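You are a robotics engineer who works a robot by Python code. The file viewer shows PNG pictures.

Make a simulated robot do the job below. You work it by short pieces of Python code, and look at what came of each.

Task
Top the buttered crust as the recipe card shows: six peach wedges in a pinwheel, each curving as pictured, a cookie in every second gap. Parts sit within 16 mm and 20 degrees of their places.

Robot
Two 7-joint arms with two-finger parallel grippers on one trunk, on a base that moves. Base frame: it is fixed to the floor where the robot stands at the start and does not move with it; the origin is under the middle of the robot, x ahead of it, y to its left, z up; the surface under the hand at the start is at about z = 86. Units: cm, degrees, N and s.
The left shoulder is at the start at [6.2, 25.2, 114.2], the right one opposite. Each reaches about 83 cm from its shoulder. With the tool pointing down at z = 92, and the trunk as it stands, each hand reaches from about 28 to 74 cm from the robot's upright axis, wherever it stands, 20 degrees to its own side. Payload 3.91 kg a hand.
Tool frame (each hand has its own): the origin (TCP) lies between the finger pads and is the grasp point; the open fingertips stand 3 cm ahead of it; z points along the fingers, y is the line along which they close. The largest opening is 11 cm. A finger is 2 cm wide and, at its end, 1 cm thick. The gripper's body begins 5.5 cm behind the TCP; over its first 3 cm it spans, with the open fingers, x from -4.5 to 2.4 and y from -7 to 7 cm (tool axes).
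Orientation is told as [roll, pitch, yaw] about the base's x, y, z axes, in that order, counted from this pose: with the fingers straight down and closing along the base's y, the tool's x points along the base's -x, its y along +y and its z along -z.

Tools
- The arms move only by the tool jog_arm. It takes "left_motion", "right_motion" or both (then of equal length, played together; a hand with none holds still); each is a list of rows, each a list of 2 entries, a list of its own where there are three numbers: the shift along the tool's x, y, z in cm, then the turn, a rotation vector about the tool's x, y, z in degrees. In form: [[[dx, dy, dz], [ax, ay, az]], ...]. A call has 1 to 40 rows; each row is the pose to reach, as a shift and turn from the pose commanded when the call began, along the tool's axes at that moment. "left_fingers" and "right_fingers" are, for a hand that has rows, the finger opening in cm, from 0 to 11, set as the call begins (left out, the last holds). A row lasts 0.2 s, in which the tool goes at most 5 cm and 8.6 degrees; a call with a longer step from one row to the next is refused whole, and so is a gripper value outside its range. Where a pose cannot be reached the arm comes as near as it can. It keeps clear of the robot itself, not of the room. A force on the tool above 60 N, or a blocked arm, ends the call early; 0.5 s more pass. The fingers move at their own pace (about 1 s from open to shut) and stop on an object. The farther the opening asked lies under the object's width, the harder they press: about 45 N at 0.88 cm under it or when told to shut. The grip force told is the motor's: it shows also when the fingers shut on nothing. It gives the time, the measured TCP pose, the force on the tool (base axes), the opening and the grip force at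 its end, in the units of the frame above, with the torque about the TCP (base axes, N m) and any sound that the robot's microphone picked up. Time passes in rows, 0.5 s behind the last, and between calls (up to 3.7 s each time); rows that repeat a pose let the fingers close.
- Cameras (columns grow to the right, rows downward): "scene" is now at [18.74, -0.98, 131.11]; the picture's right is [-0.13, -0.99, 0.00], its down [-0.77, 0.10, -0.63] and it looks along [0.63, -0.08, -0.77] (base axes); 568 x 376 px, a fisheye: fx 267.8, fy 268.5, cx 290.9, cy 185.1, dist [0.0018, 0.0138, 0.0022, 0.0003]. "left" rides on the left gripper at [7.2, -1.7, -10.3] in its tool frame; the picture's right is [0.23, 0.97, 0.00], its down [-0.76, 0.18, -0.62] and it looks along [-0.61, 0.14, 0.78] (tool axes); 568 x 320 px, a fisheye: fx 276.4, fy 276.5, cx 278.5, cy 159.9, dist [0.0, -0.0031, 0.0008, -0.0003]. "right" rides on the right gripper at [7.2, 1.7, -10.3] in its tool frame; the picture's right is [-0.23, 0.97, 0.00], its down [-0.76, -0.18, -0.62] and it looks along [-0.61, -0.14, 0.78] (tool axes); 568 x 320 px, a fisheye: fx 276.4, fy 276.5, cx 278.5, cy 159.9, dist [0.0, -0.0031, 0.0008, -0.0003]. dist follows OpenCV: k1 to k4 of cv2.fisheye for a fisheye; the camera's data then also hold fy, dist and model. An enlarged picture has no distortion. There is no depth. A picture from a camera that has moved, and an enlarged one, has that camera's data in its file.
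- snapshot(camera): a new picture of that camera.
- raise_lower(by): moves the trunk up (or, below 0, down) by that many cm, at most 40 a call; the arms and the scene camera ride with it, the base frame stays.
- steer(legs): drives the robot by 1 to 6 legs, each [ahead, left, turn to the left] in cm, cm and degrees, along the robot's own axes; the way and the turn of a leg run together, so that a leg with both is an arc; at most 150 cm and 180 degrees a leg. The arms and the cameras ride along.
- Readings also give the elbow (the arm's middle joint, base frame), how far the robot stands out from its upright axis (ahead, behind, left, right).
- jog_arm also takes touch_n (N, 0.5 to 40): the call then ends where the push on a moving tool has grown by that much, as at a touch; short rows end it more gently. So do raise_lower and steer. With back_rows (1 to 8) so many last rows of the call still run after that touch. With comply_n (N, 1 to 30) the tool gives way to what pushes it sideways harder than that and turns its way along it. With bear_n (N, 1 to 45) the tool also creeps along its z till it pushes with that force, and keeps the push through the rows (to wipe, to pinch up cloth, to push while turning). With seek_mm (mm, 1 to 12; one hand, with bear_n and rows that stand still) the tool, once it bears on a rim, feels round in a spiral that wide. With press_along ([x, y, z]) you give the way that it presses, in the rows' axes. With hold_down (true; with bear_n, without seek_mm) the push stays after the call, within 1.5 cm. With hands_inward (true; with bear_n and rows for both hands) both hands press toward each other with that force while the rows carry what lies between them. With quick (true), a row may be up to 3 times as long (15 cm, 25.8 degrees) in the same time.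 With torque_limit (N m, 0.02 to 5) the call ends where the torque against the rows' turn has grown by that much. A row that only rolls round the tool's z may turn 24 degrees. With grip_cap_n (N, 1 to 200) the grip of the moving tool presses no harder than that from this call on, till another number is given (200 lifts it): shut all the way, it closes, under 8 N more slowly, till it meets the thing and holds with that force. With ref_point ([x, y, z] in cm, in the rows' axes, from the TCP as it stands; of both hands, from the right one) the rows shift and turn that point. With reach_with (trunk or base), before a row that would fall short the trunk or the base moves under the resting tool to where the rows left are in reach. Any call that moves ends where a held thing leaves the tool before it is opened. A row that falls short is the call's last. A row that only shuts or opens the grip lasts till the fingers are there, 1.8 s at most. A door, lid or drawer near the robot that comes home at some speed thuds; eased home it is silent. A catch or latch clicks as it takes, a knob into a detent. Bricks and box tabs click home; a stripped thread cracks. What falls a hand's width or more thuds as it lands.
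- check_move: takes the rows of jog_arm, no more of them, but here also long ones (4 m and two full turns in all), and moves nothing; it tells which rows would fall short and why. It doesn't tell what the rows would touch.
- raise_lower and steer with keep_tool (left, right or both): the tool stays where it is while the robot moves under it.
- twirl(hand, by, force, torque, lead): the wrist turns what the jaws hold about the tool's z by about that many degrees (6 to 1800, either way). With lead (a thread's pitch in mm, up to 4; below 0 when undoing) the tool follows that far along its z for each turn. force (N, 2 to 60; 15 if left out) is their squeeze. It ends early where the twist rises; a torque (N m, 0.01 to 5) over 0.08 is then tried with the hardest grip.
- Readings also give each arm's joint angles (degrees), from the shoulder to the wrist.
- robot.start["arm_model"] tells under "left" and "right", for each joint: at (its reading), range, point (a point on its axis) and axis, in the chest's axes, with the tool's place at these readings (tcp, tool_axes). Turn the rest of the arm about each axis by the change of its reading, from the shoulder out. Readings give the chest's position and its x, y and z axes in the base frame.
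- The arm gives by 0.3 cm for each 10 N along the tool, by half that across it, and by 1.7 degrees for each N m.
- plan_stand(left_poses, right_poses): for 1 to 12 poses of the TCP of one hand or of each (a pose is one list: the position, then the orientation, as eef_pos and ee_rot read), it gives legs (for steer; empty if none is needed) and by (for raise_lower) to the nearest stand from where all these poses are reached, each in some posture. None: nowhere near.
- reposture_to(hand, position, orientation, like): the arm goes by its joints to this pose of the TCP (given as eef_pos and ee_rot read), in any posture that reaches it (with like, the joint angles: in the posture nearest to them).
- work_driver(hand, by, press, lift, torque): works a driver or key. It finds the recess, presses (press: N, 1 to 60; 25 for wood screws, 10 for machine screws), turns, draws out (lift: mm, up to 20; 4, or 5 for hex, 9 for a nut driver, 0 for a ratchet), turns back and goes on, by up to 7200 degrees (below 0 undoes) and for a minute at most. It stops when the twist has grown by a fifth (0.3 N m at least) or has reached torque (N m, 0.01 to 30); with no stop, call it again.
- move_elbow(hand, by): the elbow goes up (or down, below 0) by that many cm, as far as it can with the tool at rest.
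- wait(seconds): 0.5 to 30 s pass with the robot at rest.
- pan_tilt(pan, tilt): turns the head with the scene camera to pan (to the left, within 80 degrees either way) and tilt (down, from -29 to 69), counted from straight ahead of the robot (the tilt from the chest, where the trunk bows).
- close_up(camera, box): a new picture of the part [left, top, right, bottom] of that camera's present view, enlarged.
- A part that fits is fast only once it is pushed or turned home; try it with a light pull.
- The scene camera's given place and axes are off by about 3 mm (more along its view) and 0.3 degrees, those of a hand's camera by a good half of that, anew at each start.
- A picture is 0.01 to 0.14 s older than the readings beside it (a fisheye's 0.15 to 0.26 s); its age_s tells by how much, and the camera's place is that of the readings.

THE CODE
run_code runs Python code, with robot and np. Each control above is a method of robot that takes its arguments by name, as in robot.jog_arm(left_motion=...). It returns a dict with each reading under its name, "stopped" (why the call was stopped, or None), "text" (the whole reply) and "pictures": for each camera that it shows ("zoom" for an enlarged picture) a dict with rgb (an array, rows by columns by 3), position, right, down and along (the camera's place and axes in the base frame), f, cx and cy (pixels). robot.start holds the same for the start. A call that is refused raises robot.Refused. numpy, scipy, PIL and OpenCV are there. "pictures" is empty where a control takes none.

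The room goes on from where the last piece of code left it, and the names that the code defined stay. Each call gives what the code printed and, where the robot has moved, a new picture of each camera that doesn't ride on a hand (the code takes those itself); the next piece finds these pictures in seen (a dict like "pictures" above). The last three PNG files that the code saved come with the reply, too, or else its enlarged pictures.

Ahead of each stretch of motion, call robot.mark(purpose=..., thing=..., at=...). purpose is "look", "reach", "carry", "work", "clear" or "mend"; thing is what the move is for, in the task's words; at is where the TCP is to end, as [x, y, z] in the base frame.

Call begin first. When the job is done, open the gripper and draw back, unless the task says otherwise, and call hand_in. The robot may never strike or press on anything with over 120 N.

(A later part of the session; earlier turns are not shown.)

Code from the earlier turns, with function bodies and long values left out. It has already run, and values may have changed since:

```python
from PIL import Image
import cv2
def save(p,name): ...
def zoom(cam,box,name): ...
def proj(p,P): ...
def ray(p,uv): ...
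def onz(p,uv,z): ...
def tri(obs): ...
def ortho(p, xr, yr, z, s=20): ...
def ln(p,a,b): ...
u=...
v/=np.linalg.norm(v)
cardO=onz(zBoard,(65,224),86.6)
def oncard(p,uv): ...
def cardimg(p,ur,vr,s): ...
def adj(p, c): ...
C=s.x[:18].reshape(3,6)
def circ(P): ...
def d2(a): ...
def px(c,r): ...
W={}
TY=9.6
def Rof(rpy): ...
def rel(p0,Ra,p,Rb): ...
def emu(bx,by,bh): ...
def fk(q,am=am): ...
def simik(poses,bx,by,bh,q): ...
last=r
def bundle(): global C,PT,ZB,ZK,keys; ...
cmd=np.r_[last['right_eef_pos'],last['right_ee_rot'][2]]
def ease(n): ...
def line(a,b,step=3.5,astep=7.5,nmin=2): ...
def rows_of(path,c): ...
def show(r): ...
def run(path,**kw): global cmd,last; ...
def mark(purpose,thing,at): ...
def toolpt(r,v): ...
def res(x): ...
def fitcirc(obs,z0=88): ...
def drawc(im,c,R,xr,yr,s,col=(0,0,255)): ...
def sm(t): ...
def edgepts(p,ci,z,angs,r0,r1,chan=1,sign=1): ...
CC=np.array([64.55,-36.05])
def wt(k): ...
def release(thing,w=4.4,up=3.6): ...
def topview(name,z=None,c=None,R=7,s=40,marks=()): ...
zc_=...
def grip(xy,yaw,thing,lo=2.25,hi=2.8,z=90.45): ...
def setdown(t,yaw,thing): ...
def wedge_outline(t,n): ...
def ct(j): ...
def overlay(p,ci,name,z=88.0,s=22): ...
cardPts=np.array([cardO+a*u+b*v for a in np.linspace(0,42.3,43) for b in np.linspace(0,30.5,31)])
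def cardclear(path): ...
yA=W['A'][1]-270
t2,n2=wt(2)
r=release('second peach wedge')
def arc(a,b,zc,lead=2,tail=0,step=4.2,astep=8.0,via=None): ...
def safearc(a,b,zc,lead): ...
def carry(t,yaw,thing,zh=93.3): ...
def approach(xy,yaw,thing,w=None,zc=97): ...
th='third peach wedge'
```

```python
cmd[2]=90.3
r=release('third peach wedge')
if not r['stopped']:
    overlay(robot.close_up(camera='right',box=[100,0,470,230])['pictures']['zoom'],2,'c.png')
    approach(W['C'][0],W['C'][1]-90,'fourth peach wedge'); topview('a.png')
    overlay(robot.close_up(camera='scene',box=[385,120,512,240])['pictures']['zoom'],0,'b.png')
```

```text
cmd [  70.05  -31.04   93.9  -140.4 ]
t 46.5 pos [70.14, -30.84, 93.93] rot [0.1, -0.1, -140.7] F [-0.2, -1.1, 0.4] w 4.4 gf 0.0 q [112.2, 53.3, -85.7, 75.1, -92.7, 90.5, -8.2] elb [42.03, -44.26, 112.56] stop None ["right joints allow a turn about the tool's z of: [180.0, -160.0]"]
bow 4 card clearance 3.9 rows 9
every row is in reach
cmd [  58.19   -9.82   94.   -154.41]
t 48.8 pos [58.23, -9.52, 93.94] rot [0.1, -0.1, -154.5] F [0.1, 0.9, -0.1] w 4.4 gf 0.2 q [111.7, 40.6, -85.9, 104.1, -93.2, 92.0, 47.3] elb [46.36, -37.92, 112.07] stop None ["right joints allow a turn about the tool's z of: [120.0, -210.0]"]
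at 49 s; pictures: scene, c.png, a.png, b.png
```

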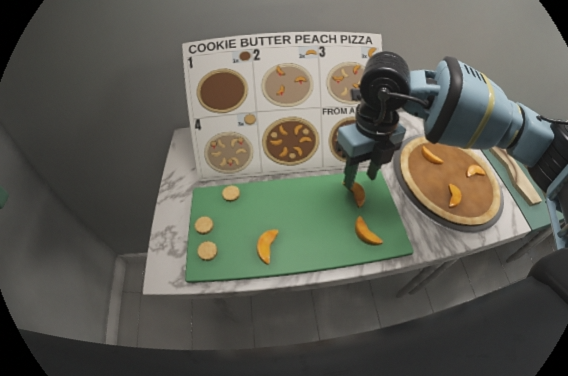

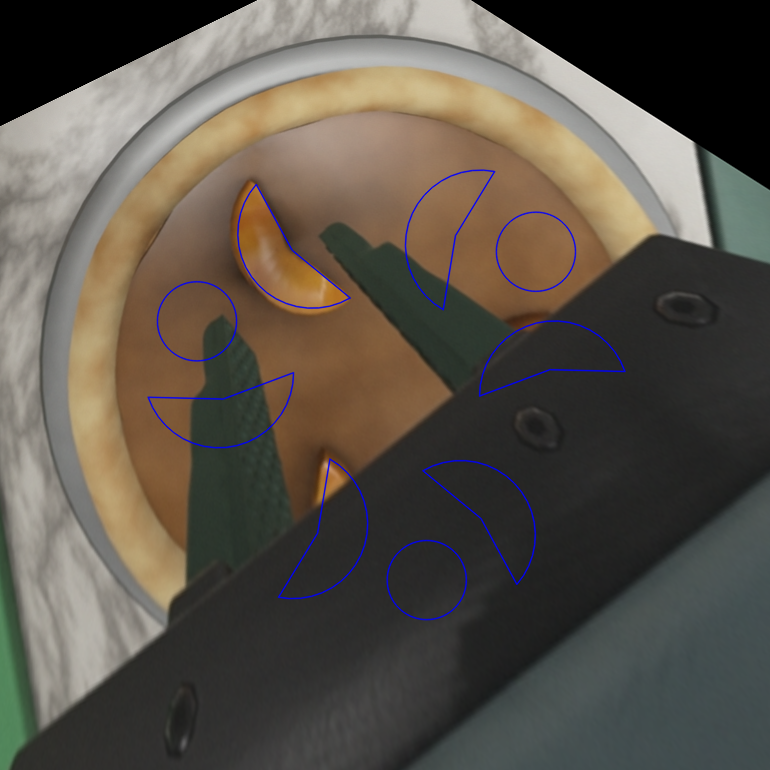

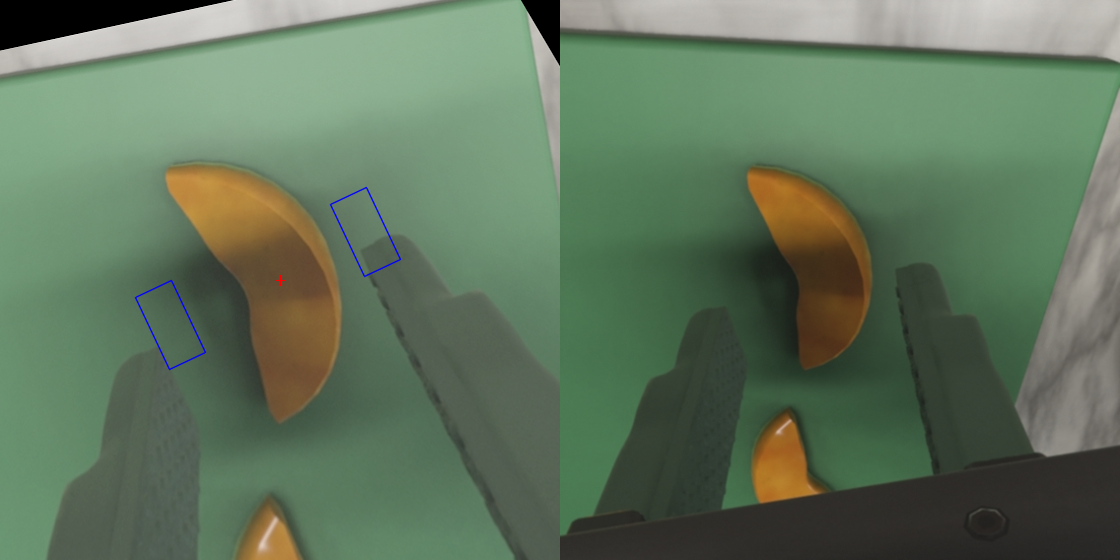

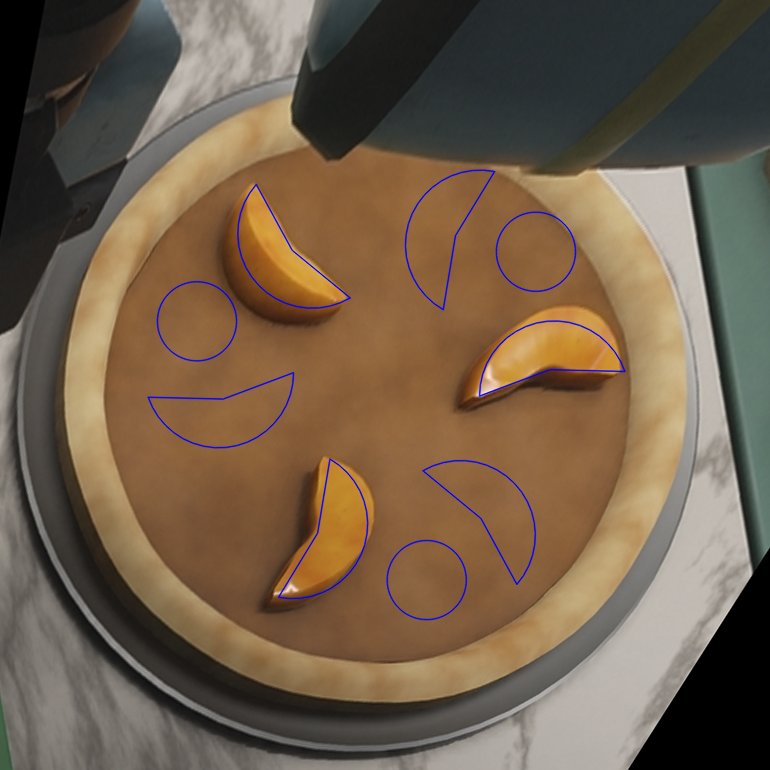

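```python
th='fourth peach wedge'
bias=np.array([0.05,0.1])
if grip(W['C'][0]+[0.1,-0.15],-155,th):
    t,n=wt(5); t=t-bias
    if carry(t,n-450,th): print(setdown(t,n-450,th))
z_=zoom('right',[170,10,400,210],'b.png')
```

```text
cmd [  58.29   -9.97   90.45 -155.  ]
t 50.7 pos [58.4, -9.79, 90.43] rot [0.0, 0.1, -155.0] F [0.3, 0.0, 0.5] w 4.4 gf 0.1 q [108.9, 40.7, -88.6, 103.3, -96.3, 88.0, 47.0] elb [46.1, -38.4, 111.23] stop None ["right joints allow a turn about the tool's z of: [120.0, -220.0]"]
cmd [  58.29   -9.97   90.45 -155.  ]
t 52.4 pos [58.45, -9.77, 90.4] rot [0.0, 0.1, -155.0] F [0.5, -0.6, -0.1] w 2.47 gf 10.7 q [108.8, 40.9, -88.5, 103.3, -96.3, 88.0, 47.0] elb [46.1, -38.4, 111.23] stop None ['left_mean force: [0.09, 0.18, -0.05]', 'right_mean force: [0.1, -0.27, -0.07]', "right joints allow a turn about the tool's z of: [120.0, -220.0]"]
bow 0 card clearance 2.5 rows 13
every row is in reach
cmd [  59.    -41.16   93.3  -140.4 ]
t 55.5 pos [59.08, -41.06, 93.23] rot [0.0, -0.2, -140.6] F [0.0, 0.1, 0.9] w 2.47 gf 9.9 q [107.6, 78.7, -83.1, 98.4, -91.9, 88.8, -10.4] elb [30.84, -53.33, 113.11] stop None ["right joints allow a turn about the tool's z of: [180.0, -160.0]"]
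cmd [  59.1   -41.06   90.35 -140.6 ]
t 58.2 pos [59.1, -41.06, 90.35] rot [0.1, -0.2, -140.6] F [-0.3, -0.4, 0.5] w 2.47 gf 10.5 q [104.3, 78.3, -84.2, 97.9, -93.3, 84.5, -10.3] elb [30.91, -53.04, 112.57] stop stopped in row 11 (right hand): the force on the tool changed by as much as was asked; the commanded pose now lies on the row's line, as far along as the tool got ["right joints allow a turn about the tool's z of: [180.0, -160.0]", "stopped in row 11 (right hand): the force on the tool changed by as much as was asked; the commanded pose now lies on the row's line, as far along as the tool got"]
True
at 58 s; pictures: scene, b.png
```

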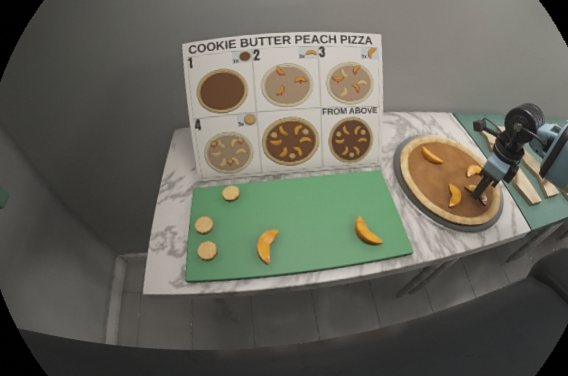

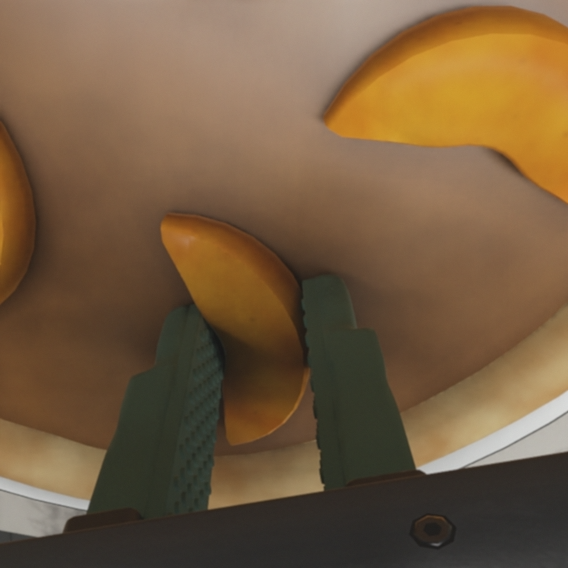

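```python
r=release('fourth peach wedge')
if not r['stopped']:
    approach(W['F'][0]-bias,W['F'][1]-270,'fifth peach wedge'); topview('a.png')
    overlay(robot.close_up(camera='scene',box=[385,120,512,240])['pictures']['zoom'],0,'b.png')
```

```text
cmd [  59.    -41.16   93.95 -140.4 ]
t 60.3 pos [58.94, -41.11, 93.86] rot [0.1, -0.2, -140.6] F [0.6, -0.9, -0.3] w 4.37 gf 0.0 q [107.0, 78.8, -81.4, 98.6, -92.0, 89.9, -10.3] elb [30.69, -53.48, 112.96] stop None ["right joints allow a turn about the tool's z of: [180.0, -160.0]"]
bow 0 card clearance 11.9 rows 11
every row is in reach
cmd [  48.38  -10.49   94.   -145.71]
t 62.9 pos [48.46, -10.3, 93.98] rot [0.1, -0.1, -145.7] F [-0.2, 0.1, 0.0] w 4.37 gf 0.0 q [108.0, 46.3, -83.2, 125.4, -94.1, 94.1, 53.8] elb [44.52, -41.04, 111.21] stop None ["right joints allow a turn about the tool's z of: [120.0, -220.0]"]
Traceback (most recent call last):
  File "code29", line 4, in <module>
    approach(W['F'][0]-bias,W['F'][1]-270,'fifth peach wedge'); topview('a.png')
                                                                ~~~~~~~^^^^^^^^^
  File "code23", line 19, in topview
    Image.fromarray(np.hstack([im,cv2.resize(np.asarray(p['rgb']).astype(np.uint8),im.shape[:2])])).save(name); return p
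                    ~~~~~~~~~^^^^^^^^^^^^^^^^^^^^^^^^^^^^^^^^^^^^^^^^^^^^^^^^^^^^^^^^^^^^^^^^^^^^^
ValueError: all the input array dimensions except for the concatenation axis must match exactly, but along dimension 0, the array at index 0 has size 560 and the array at index 1 has size 559
at 63 s; pictures: scene, 111_zoom.png
```

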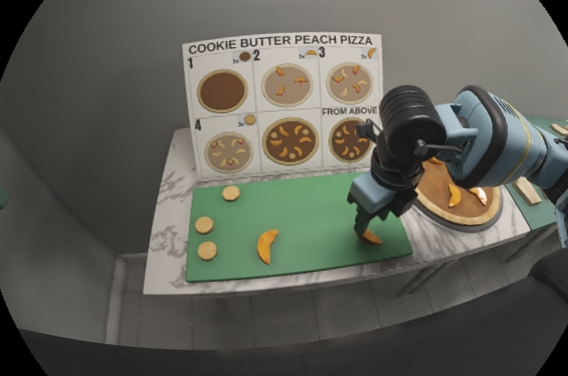

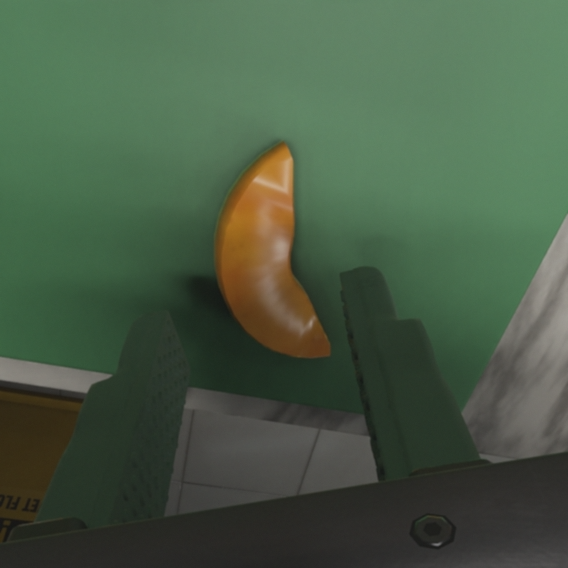

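```python
_ortho=ortho
def ortho(p,xr,yr,z,s=20): return _ortho(p,(xr[0]-1e-6,xr[1]),(yr[0]-1e-6,yr[1]),z,s)
save(robot.snapshot(camera='right')['pictures']['right'],'a.png')
save(robot.snapshot(camera='left')['pictures']['left'],'c.png')
th='fifth peach wedge'
if grip(cmd[:2].copy(),cmd[3],th):
    t,n=wt(3); t=t-bias
    if carry(t,n-270,th): print(setdown(t,n-270,th))
z_=zoom('right',[170,10,400,210],'b.png')
```

```text
cmd [  48.38  -10.49   90.45 -145.71]
t 64.6 pos [48.52, -10.43, 90.33] rot [0.0, -0.1, -145.7] F [-0.6, 0.1, -0.4] w 4.37 gf 0.0 q [104.1, 46.3, -85.6, 124.7, -99.3, 91.3, 53.2] elb [44.19, -40.97, 109.29] stop None ["right joints allow a turn about the tool's z of: [120.0, -220.0]"]
cmd [  48.38  -10.49   90.45 -145.71]
t 66.4 pos [48.53, -10.42, 90.34] rot [0.0, -0.1, -145.7] F [-0.4, 0.3, 0.5] w 2.51 gf 9.0 q [104.1, 46.3, -85.5, 124.7, -99.3, 91.3, 53.2] elb [44.19, -40.97, 109.29] stop None ['left_mean force: [-0.09, -0.18, 0.09]', 'right_mean force: [0.02, 0.16, 0.03]', "right joints allow a turn about the tool's z of: [120.0, -220.0]"]
bow 0 card clearance 7.6 rows 14
every row is in reach
cmd [ 62.92 -28.88  93.3  -80.4 ]
t 69.7 pos [63.02, -28.72, 93.36] rot [0.1, 0.0, -80.2] F [0.3, -0.6, -0.2] w 2.51 gf 9.0 q [108.7, 62.1, -82.6, 96.9, -93.6, 90.9, -55.8] elb [38.86, -48.06, 112.02] stop None ["right joints allow a turn about the tool's z of: [220.0, -110.0]"]
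cmd [ 62.94 -28.93  90.27 -80.3 ]
t 72.2 pos [62.94, -28.93, 90.27] rot [0.1, -0.1, -80.3] F [1.3, 0.1, 1.0] w 2.5 gf 9.6 q [105.6, 61.8, -83.5, 96.4, -95.5, 87.5, -55.9] elb [38.87, -47.85, 110.72] stop stopped in row 10 (right hand): the force on the tool changed by as much as was asked; the commanded pose now lies on the row's line, as far along as the tool got ["right joints allow a turn about the tool's z of: [230.0, -110.0]", "stopped in row 10 (right hand): the force on the tool changed by as much as was asked; the commanded pose now lies on the row's line, as far along as the tool got"]
True
at 72 s; pictures: scene, a.png, c.png, b.png
```

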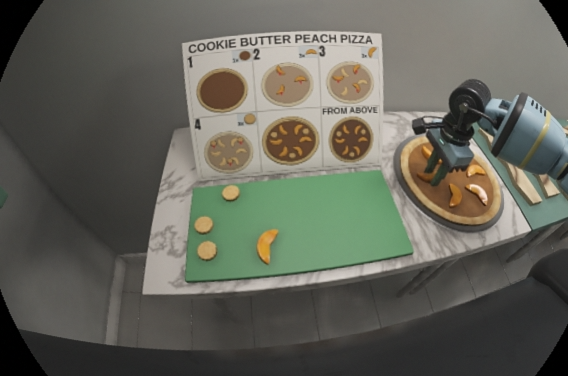

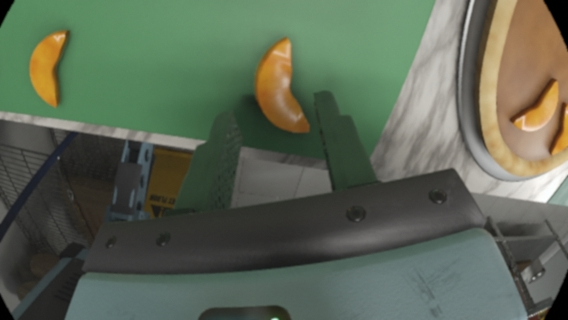

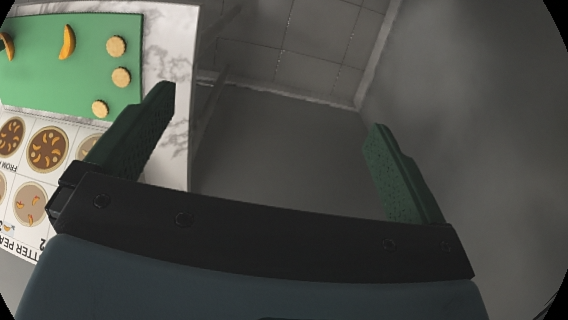

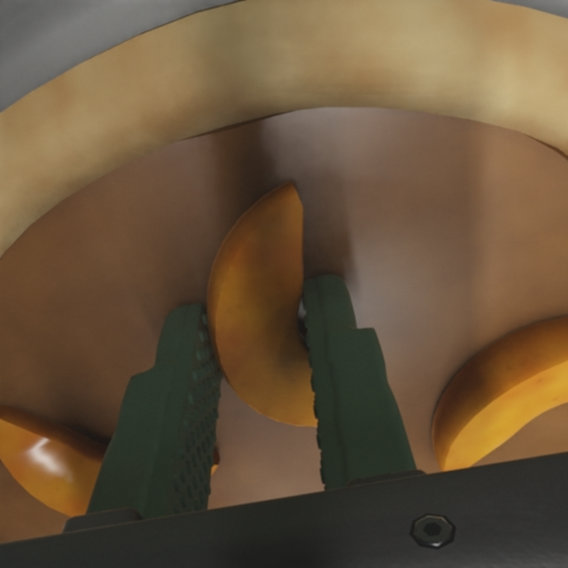

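```python
cmd[2]=90.33
r=release('fifth peach wedge')
if not r['stopped']:
    overlay(robot.close_up(camera='right',box=[100,0,470,230])['pictures']['zoom'],2,'c.png')
    approach(W['D'][0]-bias,W['D'][1]-90,'sixth peach wedge'); topview('a.png')
```

```text
cmd [ 62.92 -28.88  93.93 -80.4 ]
t 74.2 pos [62.92, -28.76, 93.9] rot [0.1, -0.1, -80.3] F [-0.3, -0.2, 0.3] w 4.35 gf 0.0 q [108.6, 62.1, -81.4, 97.0, -93.6, 92.0, -55.7] elb [38.85, -47.93, 111.72] stop None ["right joints allow a turn about the tool's z of: [220.0, -110.0]"]
bow 0 card clearance 7.4 rows 14
every row is in reach
cmd [ 45.48   7.52  94.   -10.3 ]
t 77.6 pos [45.77, 7.63, 93.85] rot [-0.2, 0.0, -10.2] F [-0.1, 0.0, 0.2] w 4.35 gf 0.1 q [110.4, 13.8, -85.6, 107.7, -94.8, 94.8, -66.7] elb [49.56, -22.82, 110.74] stop None ["right joints allow a turn about the tool's z of: [240.0, -100.0]"]
at 78 s; pictures: scene, c.png, a.png
```

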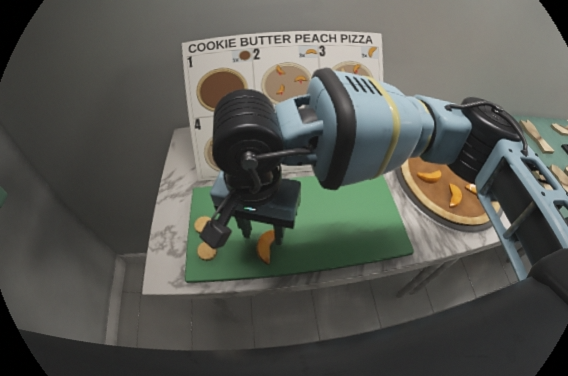

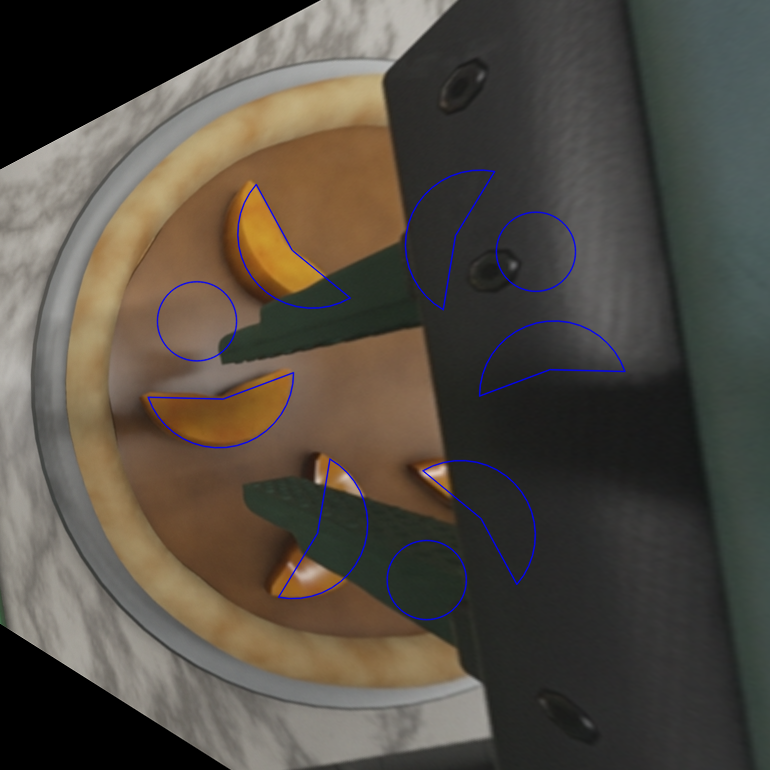

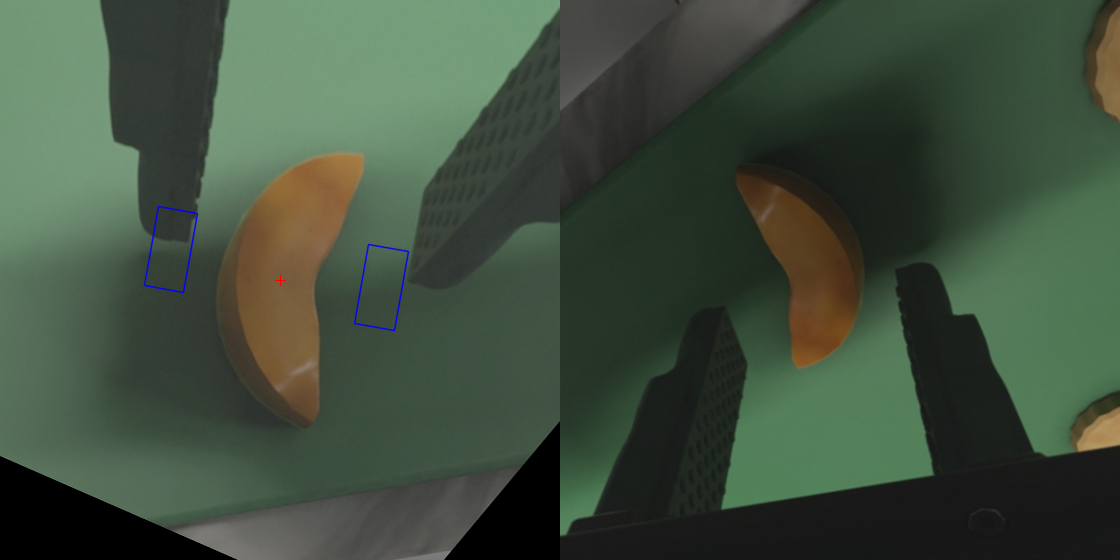

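```python
th='sixth peach wedge'
if grip(cmd[:2]+[-0.08,0],-10.8,th):
    t,n=wt(1); t=t-bias
    if carry(t,n-90,th): print(setdown(t,n-90,th))
z_=zoom('right',[170,10,400,210],'b.png')
```

```text
cmd [ 45.4    7.52  90.45 -10.8 ]
t 79.4 pos [45.41, 7.65, 90.32] rot [-0.1, -0.1, -10.8] F [-0.3, -0.4, -0.2] w 4.35 gf 0.0 q [107.3, 13.9, -88.5, 107.5, -98.9, 92.2, -66.3] elb [49.35, -22.74, 108.69] stop None ["right joints allow a turn about the tool's z of: [240.0, -100.0]"]
cmd [ 45.4    7.52  90.45 -10.8 ]
t 81.1 pos [45.42, 7.65, 90.31] rot [-0.1, -0.2, -10.8] F [-0.1, 1.0, -0.9] w 2.46 gf 10.1 q [107.3, 13.9, -88.5, 107.5, -98.9, 92.2, -66.3] elb [49.35, -22.74, 108.69] stop None ['left_mean force: [0.0, -0.25, -0.08]', 'right_mean force: [-0.01, 0.25, -0.01]', "right joints allow a turn about the tool's z of: [240.0, -100.0]"]
bow 0 card clearance 5.6 rows 20
every row is in reach
cmd [ 71.59 -38.41  93.3  -20.4 ]
t 85.5 pos [71.69, -38.39, 93.25] rot [-0.2, 0.3, -20.1] F [0.6, 0.3, -0.1] w 2.46 gf 10.6 q [110.6, 55.2, -82.9, 64.2, -94.0, 90.9, -141.6] elb [41.88, -45.23, 112.15] stop None ["right joints allow a turn about the tool's z of: [310.0, -30.0]"]
cmd [ 71.73 -38.33  90.26 -20.4 ]
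t 88.3 pos [71.73, -38.33, 90.26] rot [-0.3, 0.1, -20.4] F [0.1, -0.6, 0.7] w 2.46 gf 10.8 q [107.6, 54.9, -83.2, 63.7, -94.5, 87.4, -141.7] elb [41.76, -44.75, 111.25] stop stopped in row 11 (right hand): the force on the tool changed by as much as was asked; the commanded pose now lies on the row's line, as far along as the tool got ["right joints allow a turn about the tool's z of: [310.0, -30.0]", "stopped in row 11 (right hand): the force on the tool changed by as much as was asked; the commanded pose now lies on the row's line, as far along as the tool got"]
True
at 88 s; pictures: scene, b.png
```

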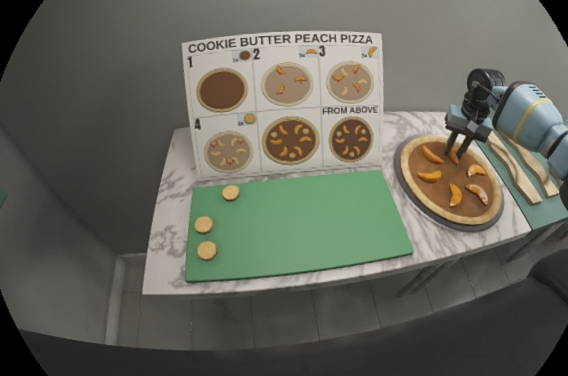

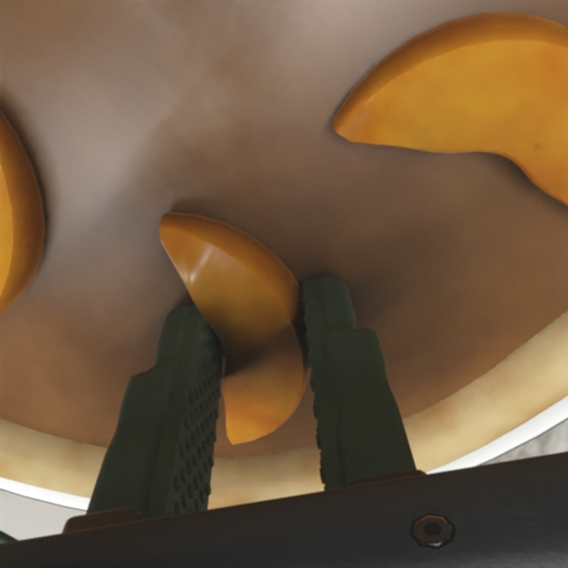

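```python
def dense(P,n=8):
    Q=np.roll(P,-1,0); return np.concatenate([P+(Q-P)*s for s in np.linspace(0,1,n*3,endpoint=False)])
def wedge_foot(t,n):
    e=d2(n);a=d2(n-90); M=t-1.58*e; H=3.0;Lh=3.45
    Rr=(Lh**2+H**2)/(2*H); th=np.arcsin(Lh/Rr)
    return np.array([M+(H-Rr)*e+Rr*(np.sin(s)*a+np.cos(s)*e) for s in np.linspace(-th,th,20)]+[M+0.6*e])
WP=np.concatenate([dense(wedge_foot(*wt(k))) for k in range(6)])
def fclear(c,ang,w=4.2,thk=1.1):
    e=d2(ang);a=d2(ang+90); L=np.c_[(WP-c)@e,(WP-c)@a]; L[:,0]=abs(L[:,0])
    dw=np.linalg.norm(L-np.clip(L,[w/2,-1],[w/2+thk,1]),axis=1).min()
    dr=12.25-max(np.linalg.norm(c+sg*(w/2+thk)*e+s2*a*0.9-CC) for sg in (1,-1) for s2 in (1,-1))
    return round(dw,2),round(dr,2),round(np.linalg.norm(WP-c,axis=1).min()-1.85,2)
c0,ph=ct(0)
for rr in (9.08,8.85,8.65):
    print(rr,[(d,*map(float,fclear(CC+rr*d2(ph),ph+d))) for d in (-75,-60,-45,-30,-20,-10,0,10,20,30,45,60,75,90)])
```

```text
9.08 [(-75, 0.23, 1.1, 1.2), (-60, 0.15, 0.56, 1.2), (-45, 0.18, 0.16, 1.2), (-30, 0.34, -0.08, 1.2), (-20, 0.44, -0.15, 1.2), (-10, 0.64, -0.14, 1.2), (0, 0.93, -0.06, 1.2), (10, 0.43, -0.14, 1.2), (20, 0.03, -0.15, 1.2), (30, 0.0, -0.08, 1.2), (45, 0.0, 0.16, 1.2), (60, 0.0, 0.56, 1.2), (75, 0.0, 1.1, 1.2), (90, 0.0, 1.77, 1.2)]
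8.85 [(-75, 0.16, 1.32, 1.08), (-60, 0.07, 0.78, 1.08), (-45, 0.1, 0.39, 1.08), (-30, 0.21, 0.15, 1.08), (-20, 0.3, 0.08, 1.08), (-10, 0.5, 0.09, 1.08), (0, 0.79, 0.17, 1.08), (10, 0.41, 0.09, 1.08), (20, 0.0, 0.08, 1.08), (30, 0.0, 0.15, 1.08), (45, 0.0, 0.39, 1.08), (60, 0.0, 0.78, 1.08), (75, 0.0, 1.32, 1.08), (90, 0.0, 1.99, 1.08)]
8.65 [(-75, 0.1, 1.52, 0.97), (-60, 0.03, 0.98, 0.97), (-45, 0.07, 0.59, 0.97), (-30, 0.09, 0.35, 0.97), (-20, 0.19, 0.28, 0.97), (-10, 0.37, 0.29, 0.97), (0, 0.66, 0.37, 0.97), (10, 0.38, 0.29, 0.97), (20, 0.0, 0.28, 0.97), (30, 0.0, 0.35, 0.97), (45, 0.0, 0.59, 0.97), (60, 0.0, 0.98, 0.97), (75, 0.0, 1.52, 0.97), (90, 0.0, 2.18, 0.97)]
at 88 s; pictures: none, as the robot has not moved
```

```python
for k in ('c1','c2','c3'): print(k,[(y,float(cardclear([np.r_[PT[k][:2],90.4,y]]))) for y in (-18,-30,-45,-60,-78,-95,-110,-138)])
def cplace(j):
    ph=ct(j)[1]; return CC+8.7*d2(ph),(ph+90)%180-180
cmd[2]=90.33
r=release('sixth peach wedge')
if not r['stopped']:
    overlay(robot.close_up(camera='right',box=[100,0,470,230])['pictures']['zoom'],2,'c.png')
    overlay(robot.close_up(camera='scene',box=[385,120,512,240])['pictures']['zoom'],0,'b.png')
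    if approach(PT['c1'][:2]-bias,-18.4,'first cookie',w=5.4): topview('a.png',z=ZK)
```

```text
c1 [(-18, 14.8), (-30, 14.1), (-45, 13.7), (-60, 13.8), (-78, 14.5), (-95, 14.5), (-110, 13.9), (-138, 11.7)]
c2 [(-18, 10.2), (-30, 9.5), (-45, 9.1), (-60, 9.1), (-78, 9.3), (-95, 9.2), (-110, 9.3), (-138, 7.1)]
c3 [(-18, 3.6), (-30, 3.0), (-45, 2.5), (-60, 2.2), (-78, 2.1), (-95, 2.1), (-110, 2.2), (-138, 0.9)]
cmd [ 71.59 -38.41  93.93 -20.4 ]
t 90.3 pos [71.68, -38.27, 93.92] rot [-0.2, 0.0, -20.4] F [0.6, 0.6, -0.7] w 4.4 gf 0.0 q [110.9, 55.3, -82.2, 64.6, -94.4, 91.7, -141.2] elb [41.58, -44.99, 112.3] stop None ["right joints allow a turn about the tool's z of: [310.0, -30.0]"]
bow 0 card clearance 4.9 rows 21
every row is in reach
cmd [ 43.49  17.73  94.   -18.4 ]
t 95.0 pos [43.64, 17.92, 93.93] rot [0.2, -0.1, -18.5] F [-0.2, 0.5, -0.1] w 5.36 gf 0.1 q [111.5, -3.9, -86.5, 90.7, -95.2, 93.8, -57.8] elb [48.11, -12.82, 111.18] stop None ["right joints allow a turn about the tool's z of: [230.0, -110.0]"]
at 95 s; pictures: scene, c.png, b.png, a.png
```

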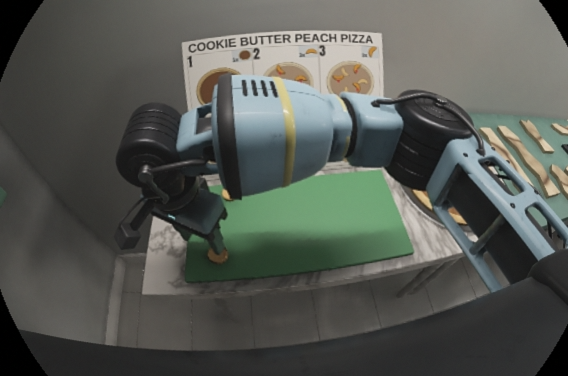

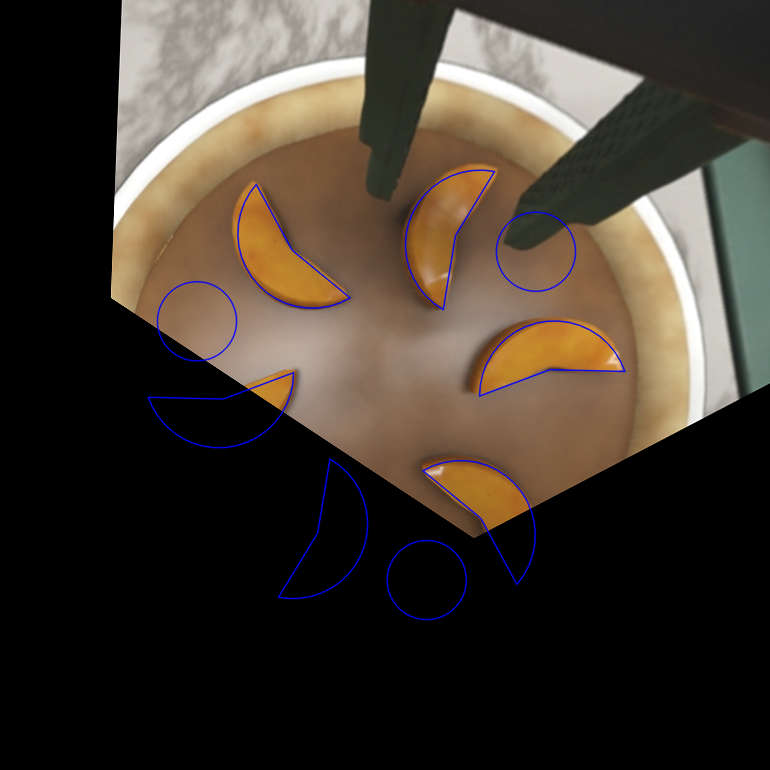

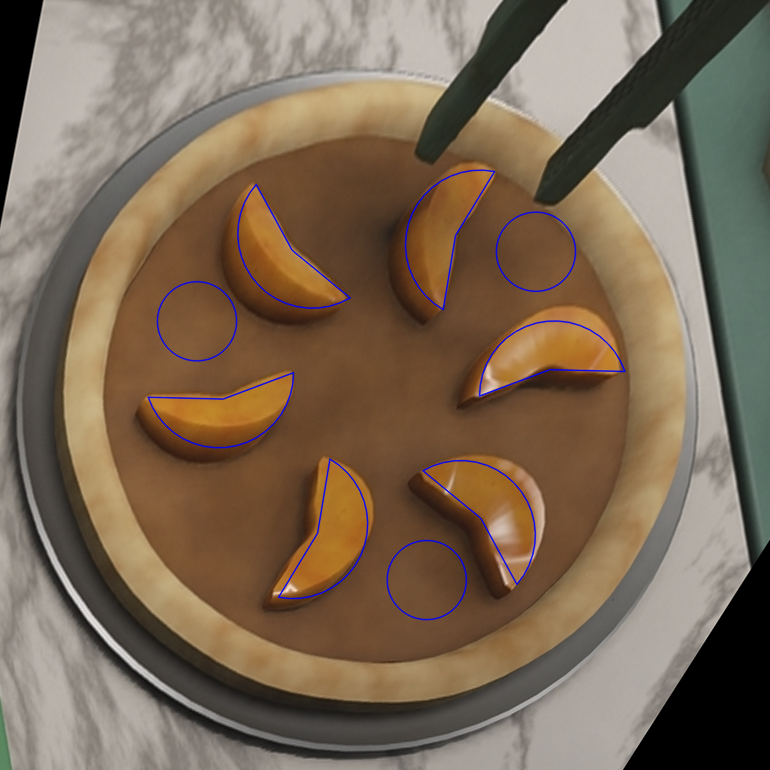

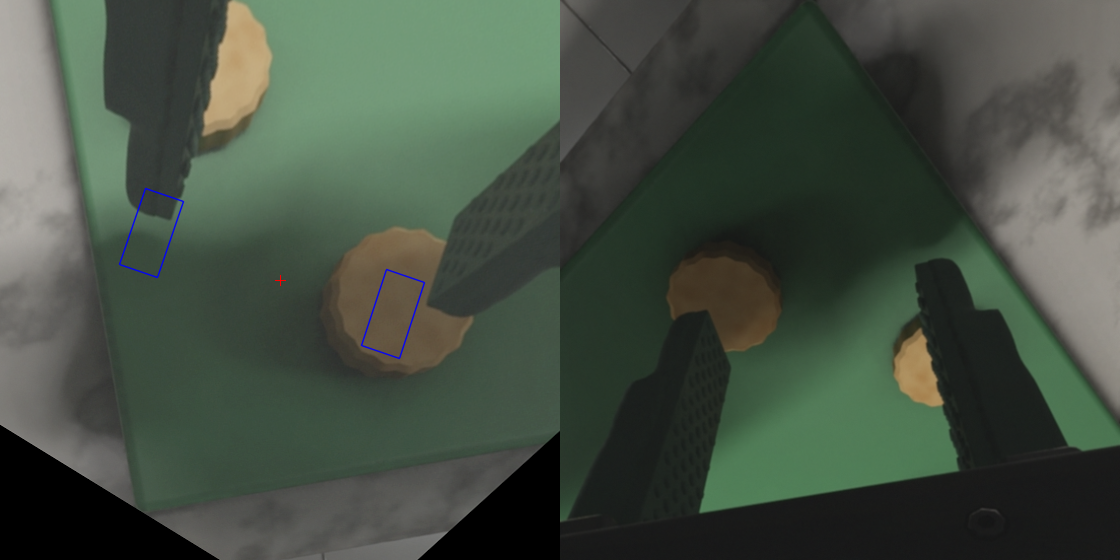

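```python
def findcookie(p,ci,c,R=3.5,s=40):
    xr=(c[0]-R,c[0]+R);yr=(c[1]-R,c[1]+R)
    im=ortho(adj(p,C[ci]),xr,yr,ZK,s); im=np.clip(255*(im/255.)**0.7,0,255).astype(np.uint8)
    drawc(im,c,1.8,xr,yr,s); return im
c1n=cmd[:2]+np.array([280-298,280-406])/40; print(c1n)
pR=robot.close_up(camera='right',box=[170,10,400,210])['pictures']['zoom']
pS=robot.close_up(camera='scene',box=[180,220,255,290])['pictures']['zoom']
pL=robot.close_up(camera='left',box=[20,0,200,130])['pictures']['zoom']
Image.fromarray(np.hstack([findcookie(pR,2,c1n),findcookie(pS,0,c1n),findcookie(pL,1,c1n)])).save('a.png')
im=ortho(adj(pL,C[1]),(35,62),(5,28),ZK,25)
for k in ('c1','c2','c3'): drawc(im,PT[k],1.8,(35,62),(5,28),25)
Image.fromarray(im).save('b.png')
```

```text
[43.04 14.58]
at 95 s; pictures: a.png, b.png
```

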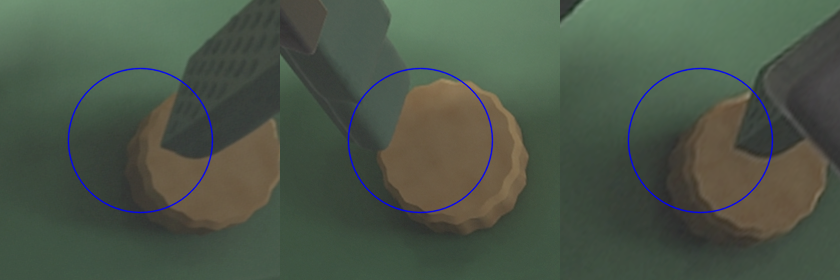

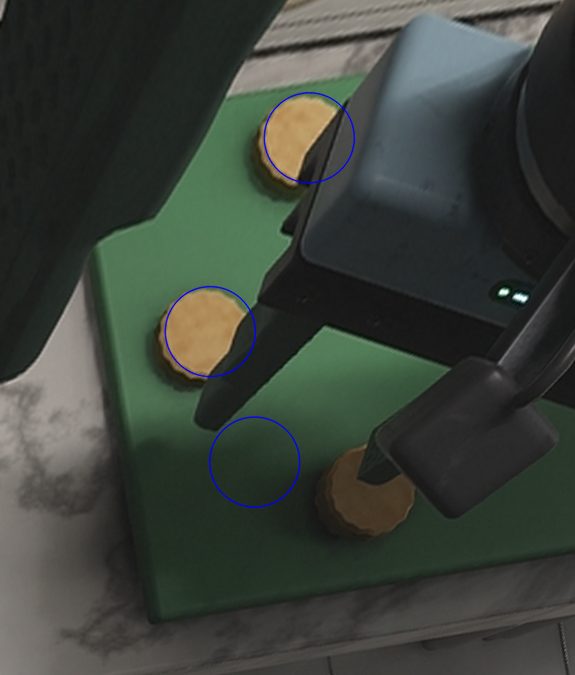

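```python
def three(c,R=5):
    zs=[robot.close_up(camera='right',box=[110,10,400,210]),robot.close_up(camera='scene',box=[180,215,275,295]),robot.close_up(camera='left',box=[20,0,200,130])]
    ps=[z['pictures']['zoom'] for z in zs]; print([p['age_s'] for p in ps],[z.get('t') for z in zs])
    return np.hstack([findcookie(p,ci,c,R) for p,ci in zip(ps,(2,0,1))])
Image.fromarray(three(c1n+[-0.4,-1.9])).save('a.png')
```

```text
[0.152, 0.255, 0.168] [None, None, None]
at 95 s; pictures: a.png
```

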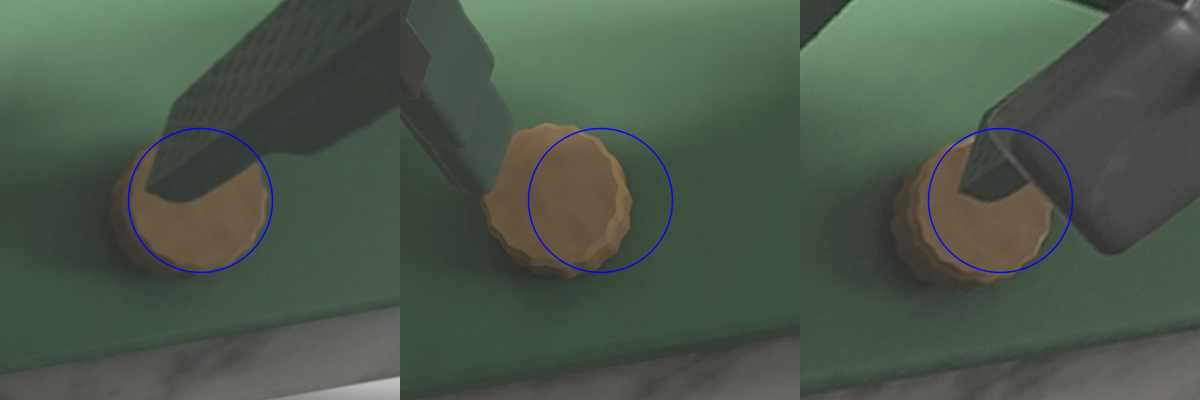

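```python
r=robot.wait(seconds=0.5); last=r; show(r)
Image.fromarray(three(c1n+[-0.4,-1.9])).save('a.png')
save(robot.snapshot(camera='right')['pictures']['right'],'b.png')
```

```text
t 95.7 pos [43.64, 17.9, 93.91] rot [0.3, -0.1, -18.5] F [-0.3, -0.7, -0.4] w 5.36 gf 0.1 q [111.5, -3.8, -86.5, 90.8, -95.2, 93.7, -57.8] elb [48.11, -12.82, 111.18] stop None ['left_mean force: [-0.21, 0.19, -0.2]', 'right_mean force: [-0.11, 0.03, -0.46]']
[0.159, 0.229, 0.175] [None, None, None]
at 96 s; pictures: scene, a.png, b.png
```

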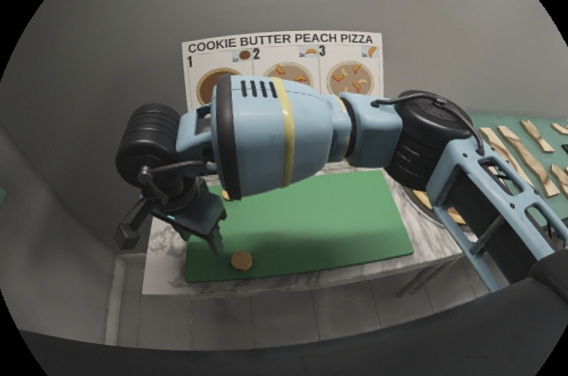

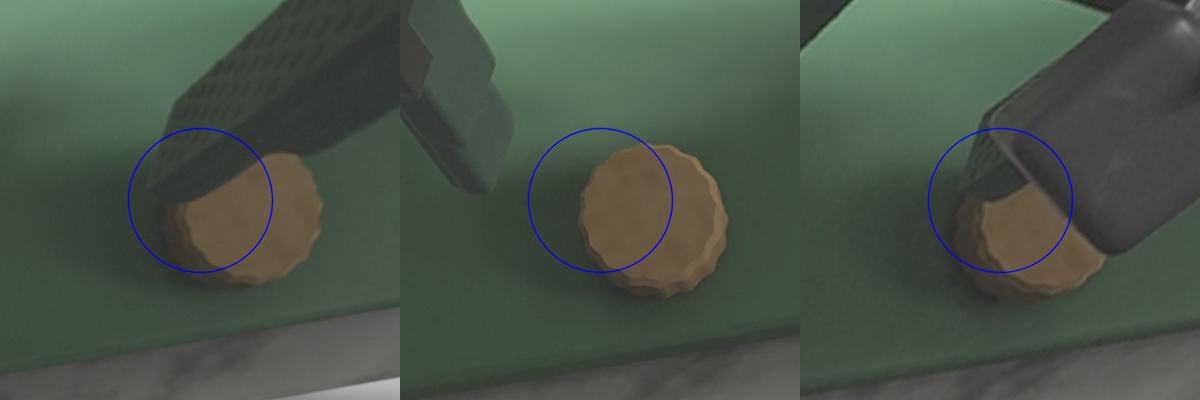

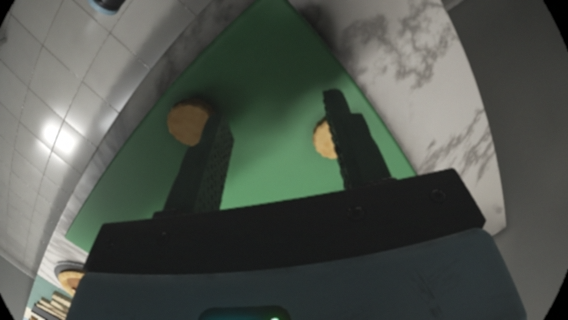

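```python
c1n=c1n+[-0.4,-1.9]+np.array([-15,-52])/40; print(c1n)
g=np.r_[c1n-bias,93.0,-18.4]; mark('reach','first cookie',np.r_[c1n,90.5])
r=run(line(cmd,g,step=2.5)); topview('a.png',z=ZK)
```

```text
[42.26 11.38]
cmd [ 42.21  11.28  93.   -18.4 ]
t 96.8 pos [42.31, 11.49, 92.76] rot [0.3, -0.1, -18.3] F [1.0, -0.5, -0.8] w 5.36 gf 0.1 q [110.0, 6.7, -87.4, 106.4, -96.0, 93.5, -52.8] elb [49.1, -18.67, 110.22] stop None ["right joints allow a turn about the tool's z of: [230.0, -120.0]"]
at 97 s; pictures: scene, a.png
```

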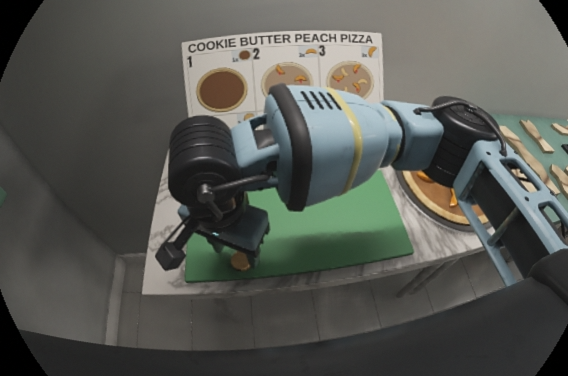

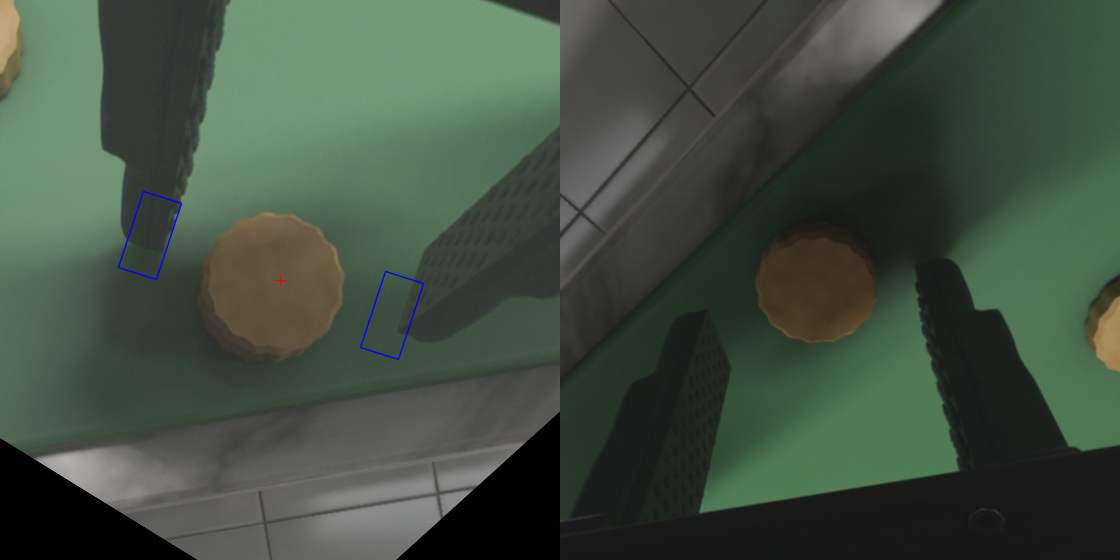

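```python
th='first cookie'
if grip(cmd[:2]+[-0.05,-0.05],-18.4,th,lo=3.2,hi=3.8,z=90.6):
    t,y=cplace(1); t=t-bias; print(t,y)
    print(carry(t,y,th))
topview('a.png',z=87.15)
overlay(robot.close_up(camera='scene',box=[385,120,512,240])['pictures']['zoom'],0,'b.png')
```

```text
cmd [ 42.16  11.23  90.6  -18.4 ]
t 98.2 pos [42.31, 11.34, 90.47] rot [0.2, -0.1, -18.3] F [0.3, 0.2, 0.0] w 5.36 gf 0.1 q [108.0, 6.7, -89.5, 105.9, -98.5, 91.8, -53.1] elb [49.0, -18.78, 108.74] stop None ["right joints allow a turn about the tool's z of: [230.0, -120.0]"]
cmd [ 42.16  11.23  90.6  -18.4 ]
t 99.9 pos [42.32, 11.33, 90.46] rot [0.2, -0.1, -18.3] F [-0.1, 0.3, 0.3] w 3.49 gf 11.2 q [108.0, 6.7, -89.5, 105.9, -98.5, 91.8, -53.1] elb [49.0, -18.78, 108.74] stop None ['left_mean force: [0.02, 0.07, -0.26]', 'right_mean force: [-0.02, -0.09, -0.02]', "right joints allow a turn about the tool's z of: [230.0, -120.0]"]
[ 67.25 -27.89] -18.400000000000006
bow 0 card clearance 4.6 rows 18
every row is in reach
cmd [ 67.25 -27.89  93.3  -18.4 ]
t 103.9 pos [67.25, -27.79, 92.99] rot [-0.1, -0.1, -18.3] F [0.7, -0.1, 0.6] w 3.49 gf 11.4 q [108.8, 54.9, -81.9, 85.2, -94.7, 91.5, -122.2] elb [41.7, -44.83, 111.74] stop None ["right joints allow a turn about the tool's z of: [290.0, -50.0]"]
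True
at 104 s; pictures: scene, a.png, b.png
```

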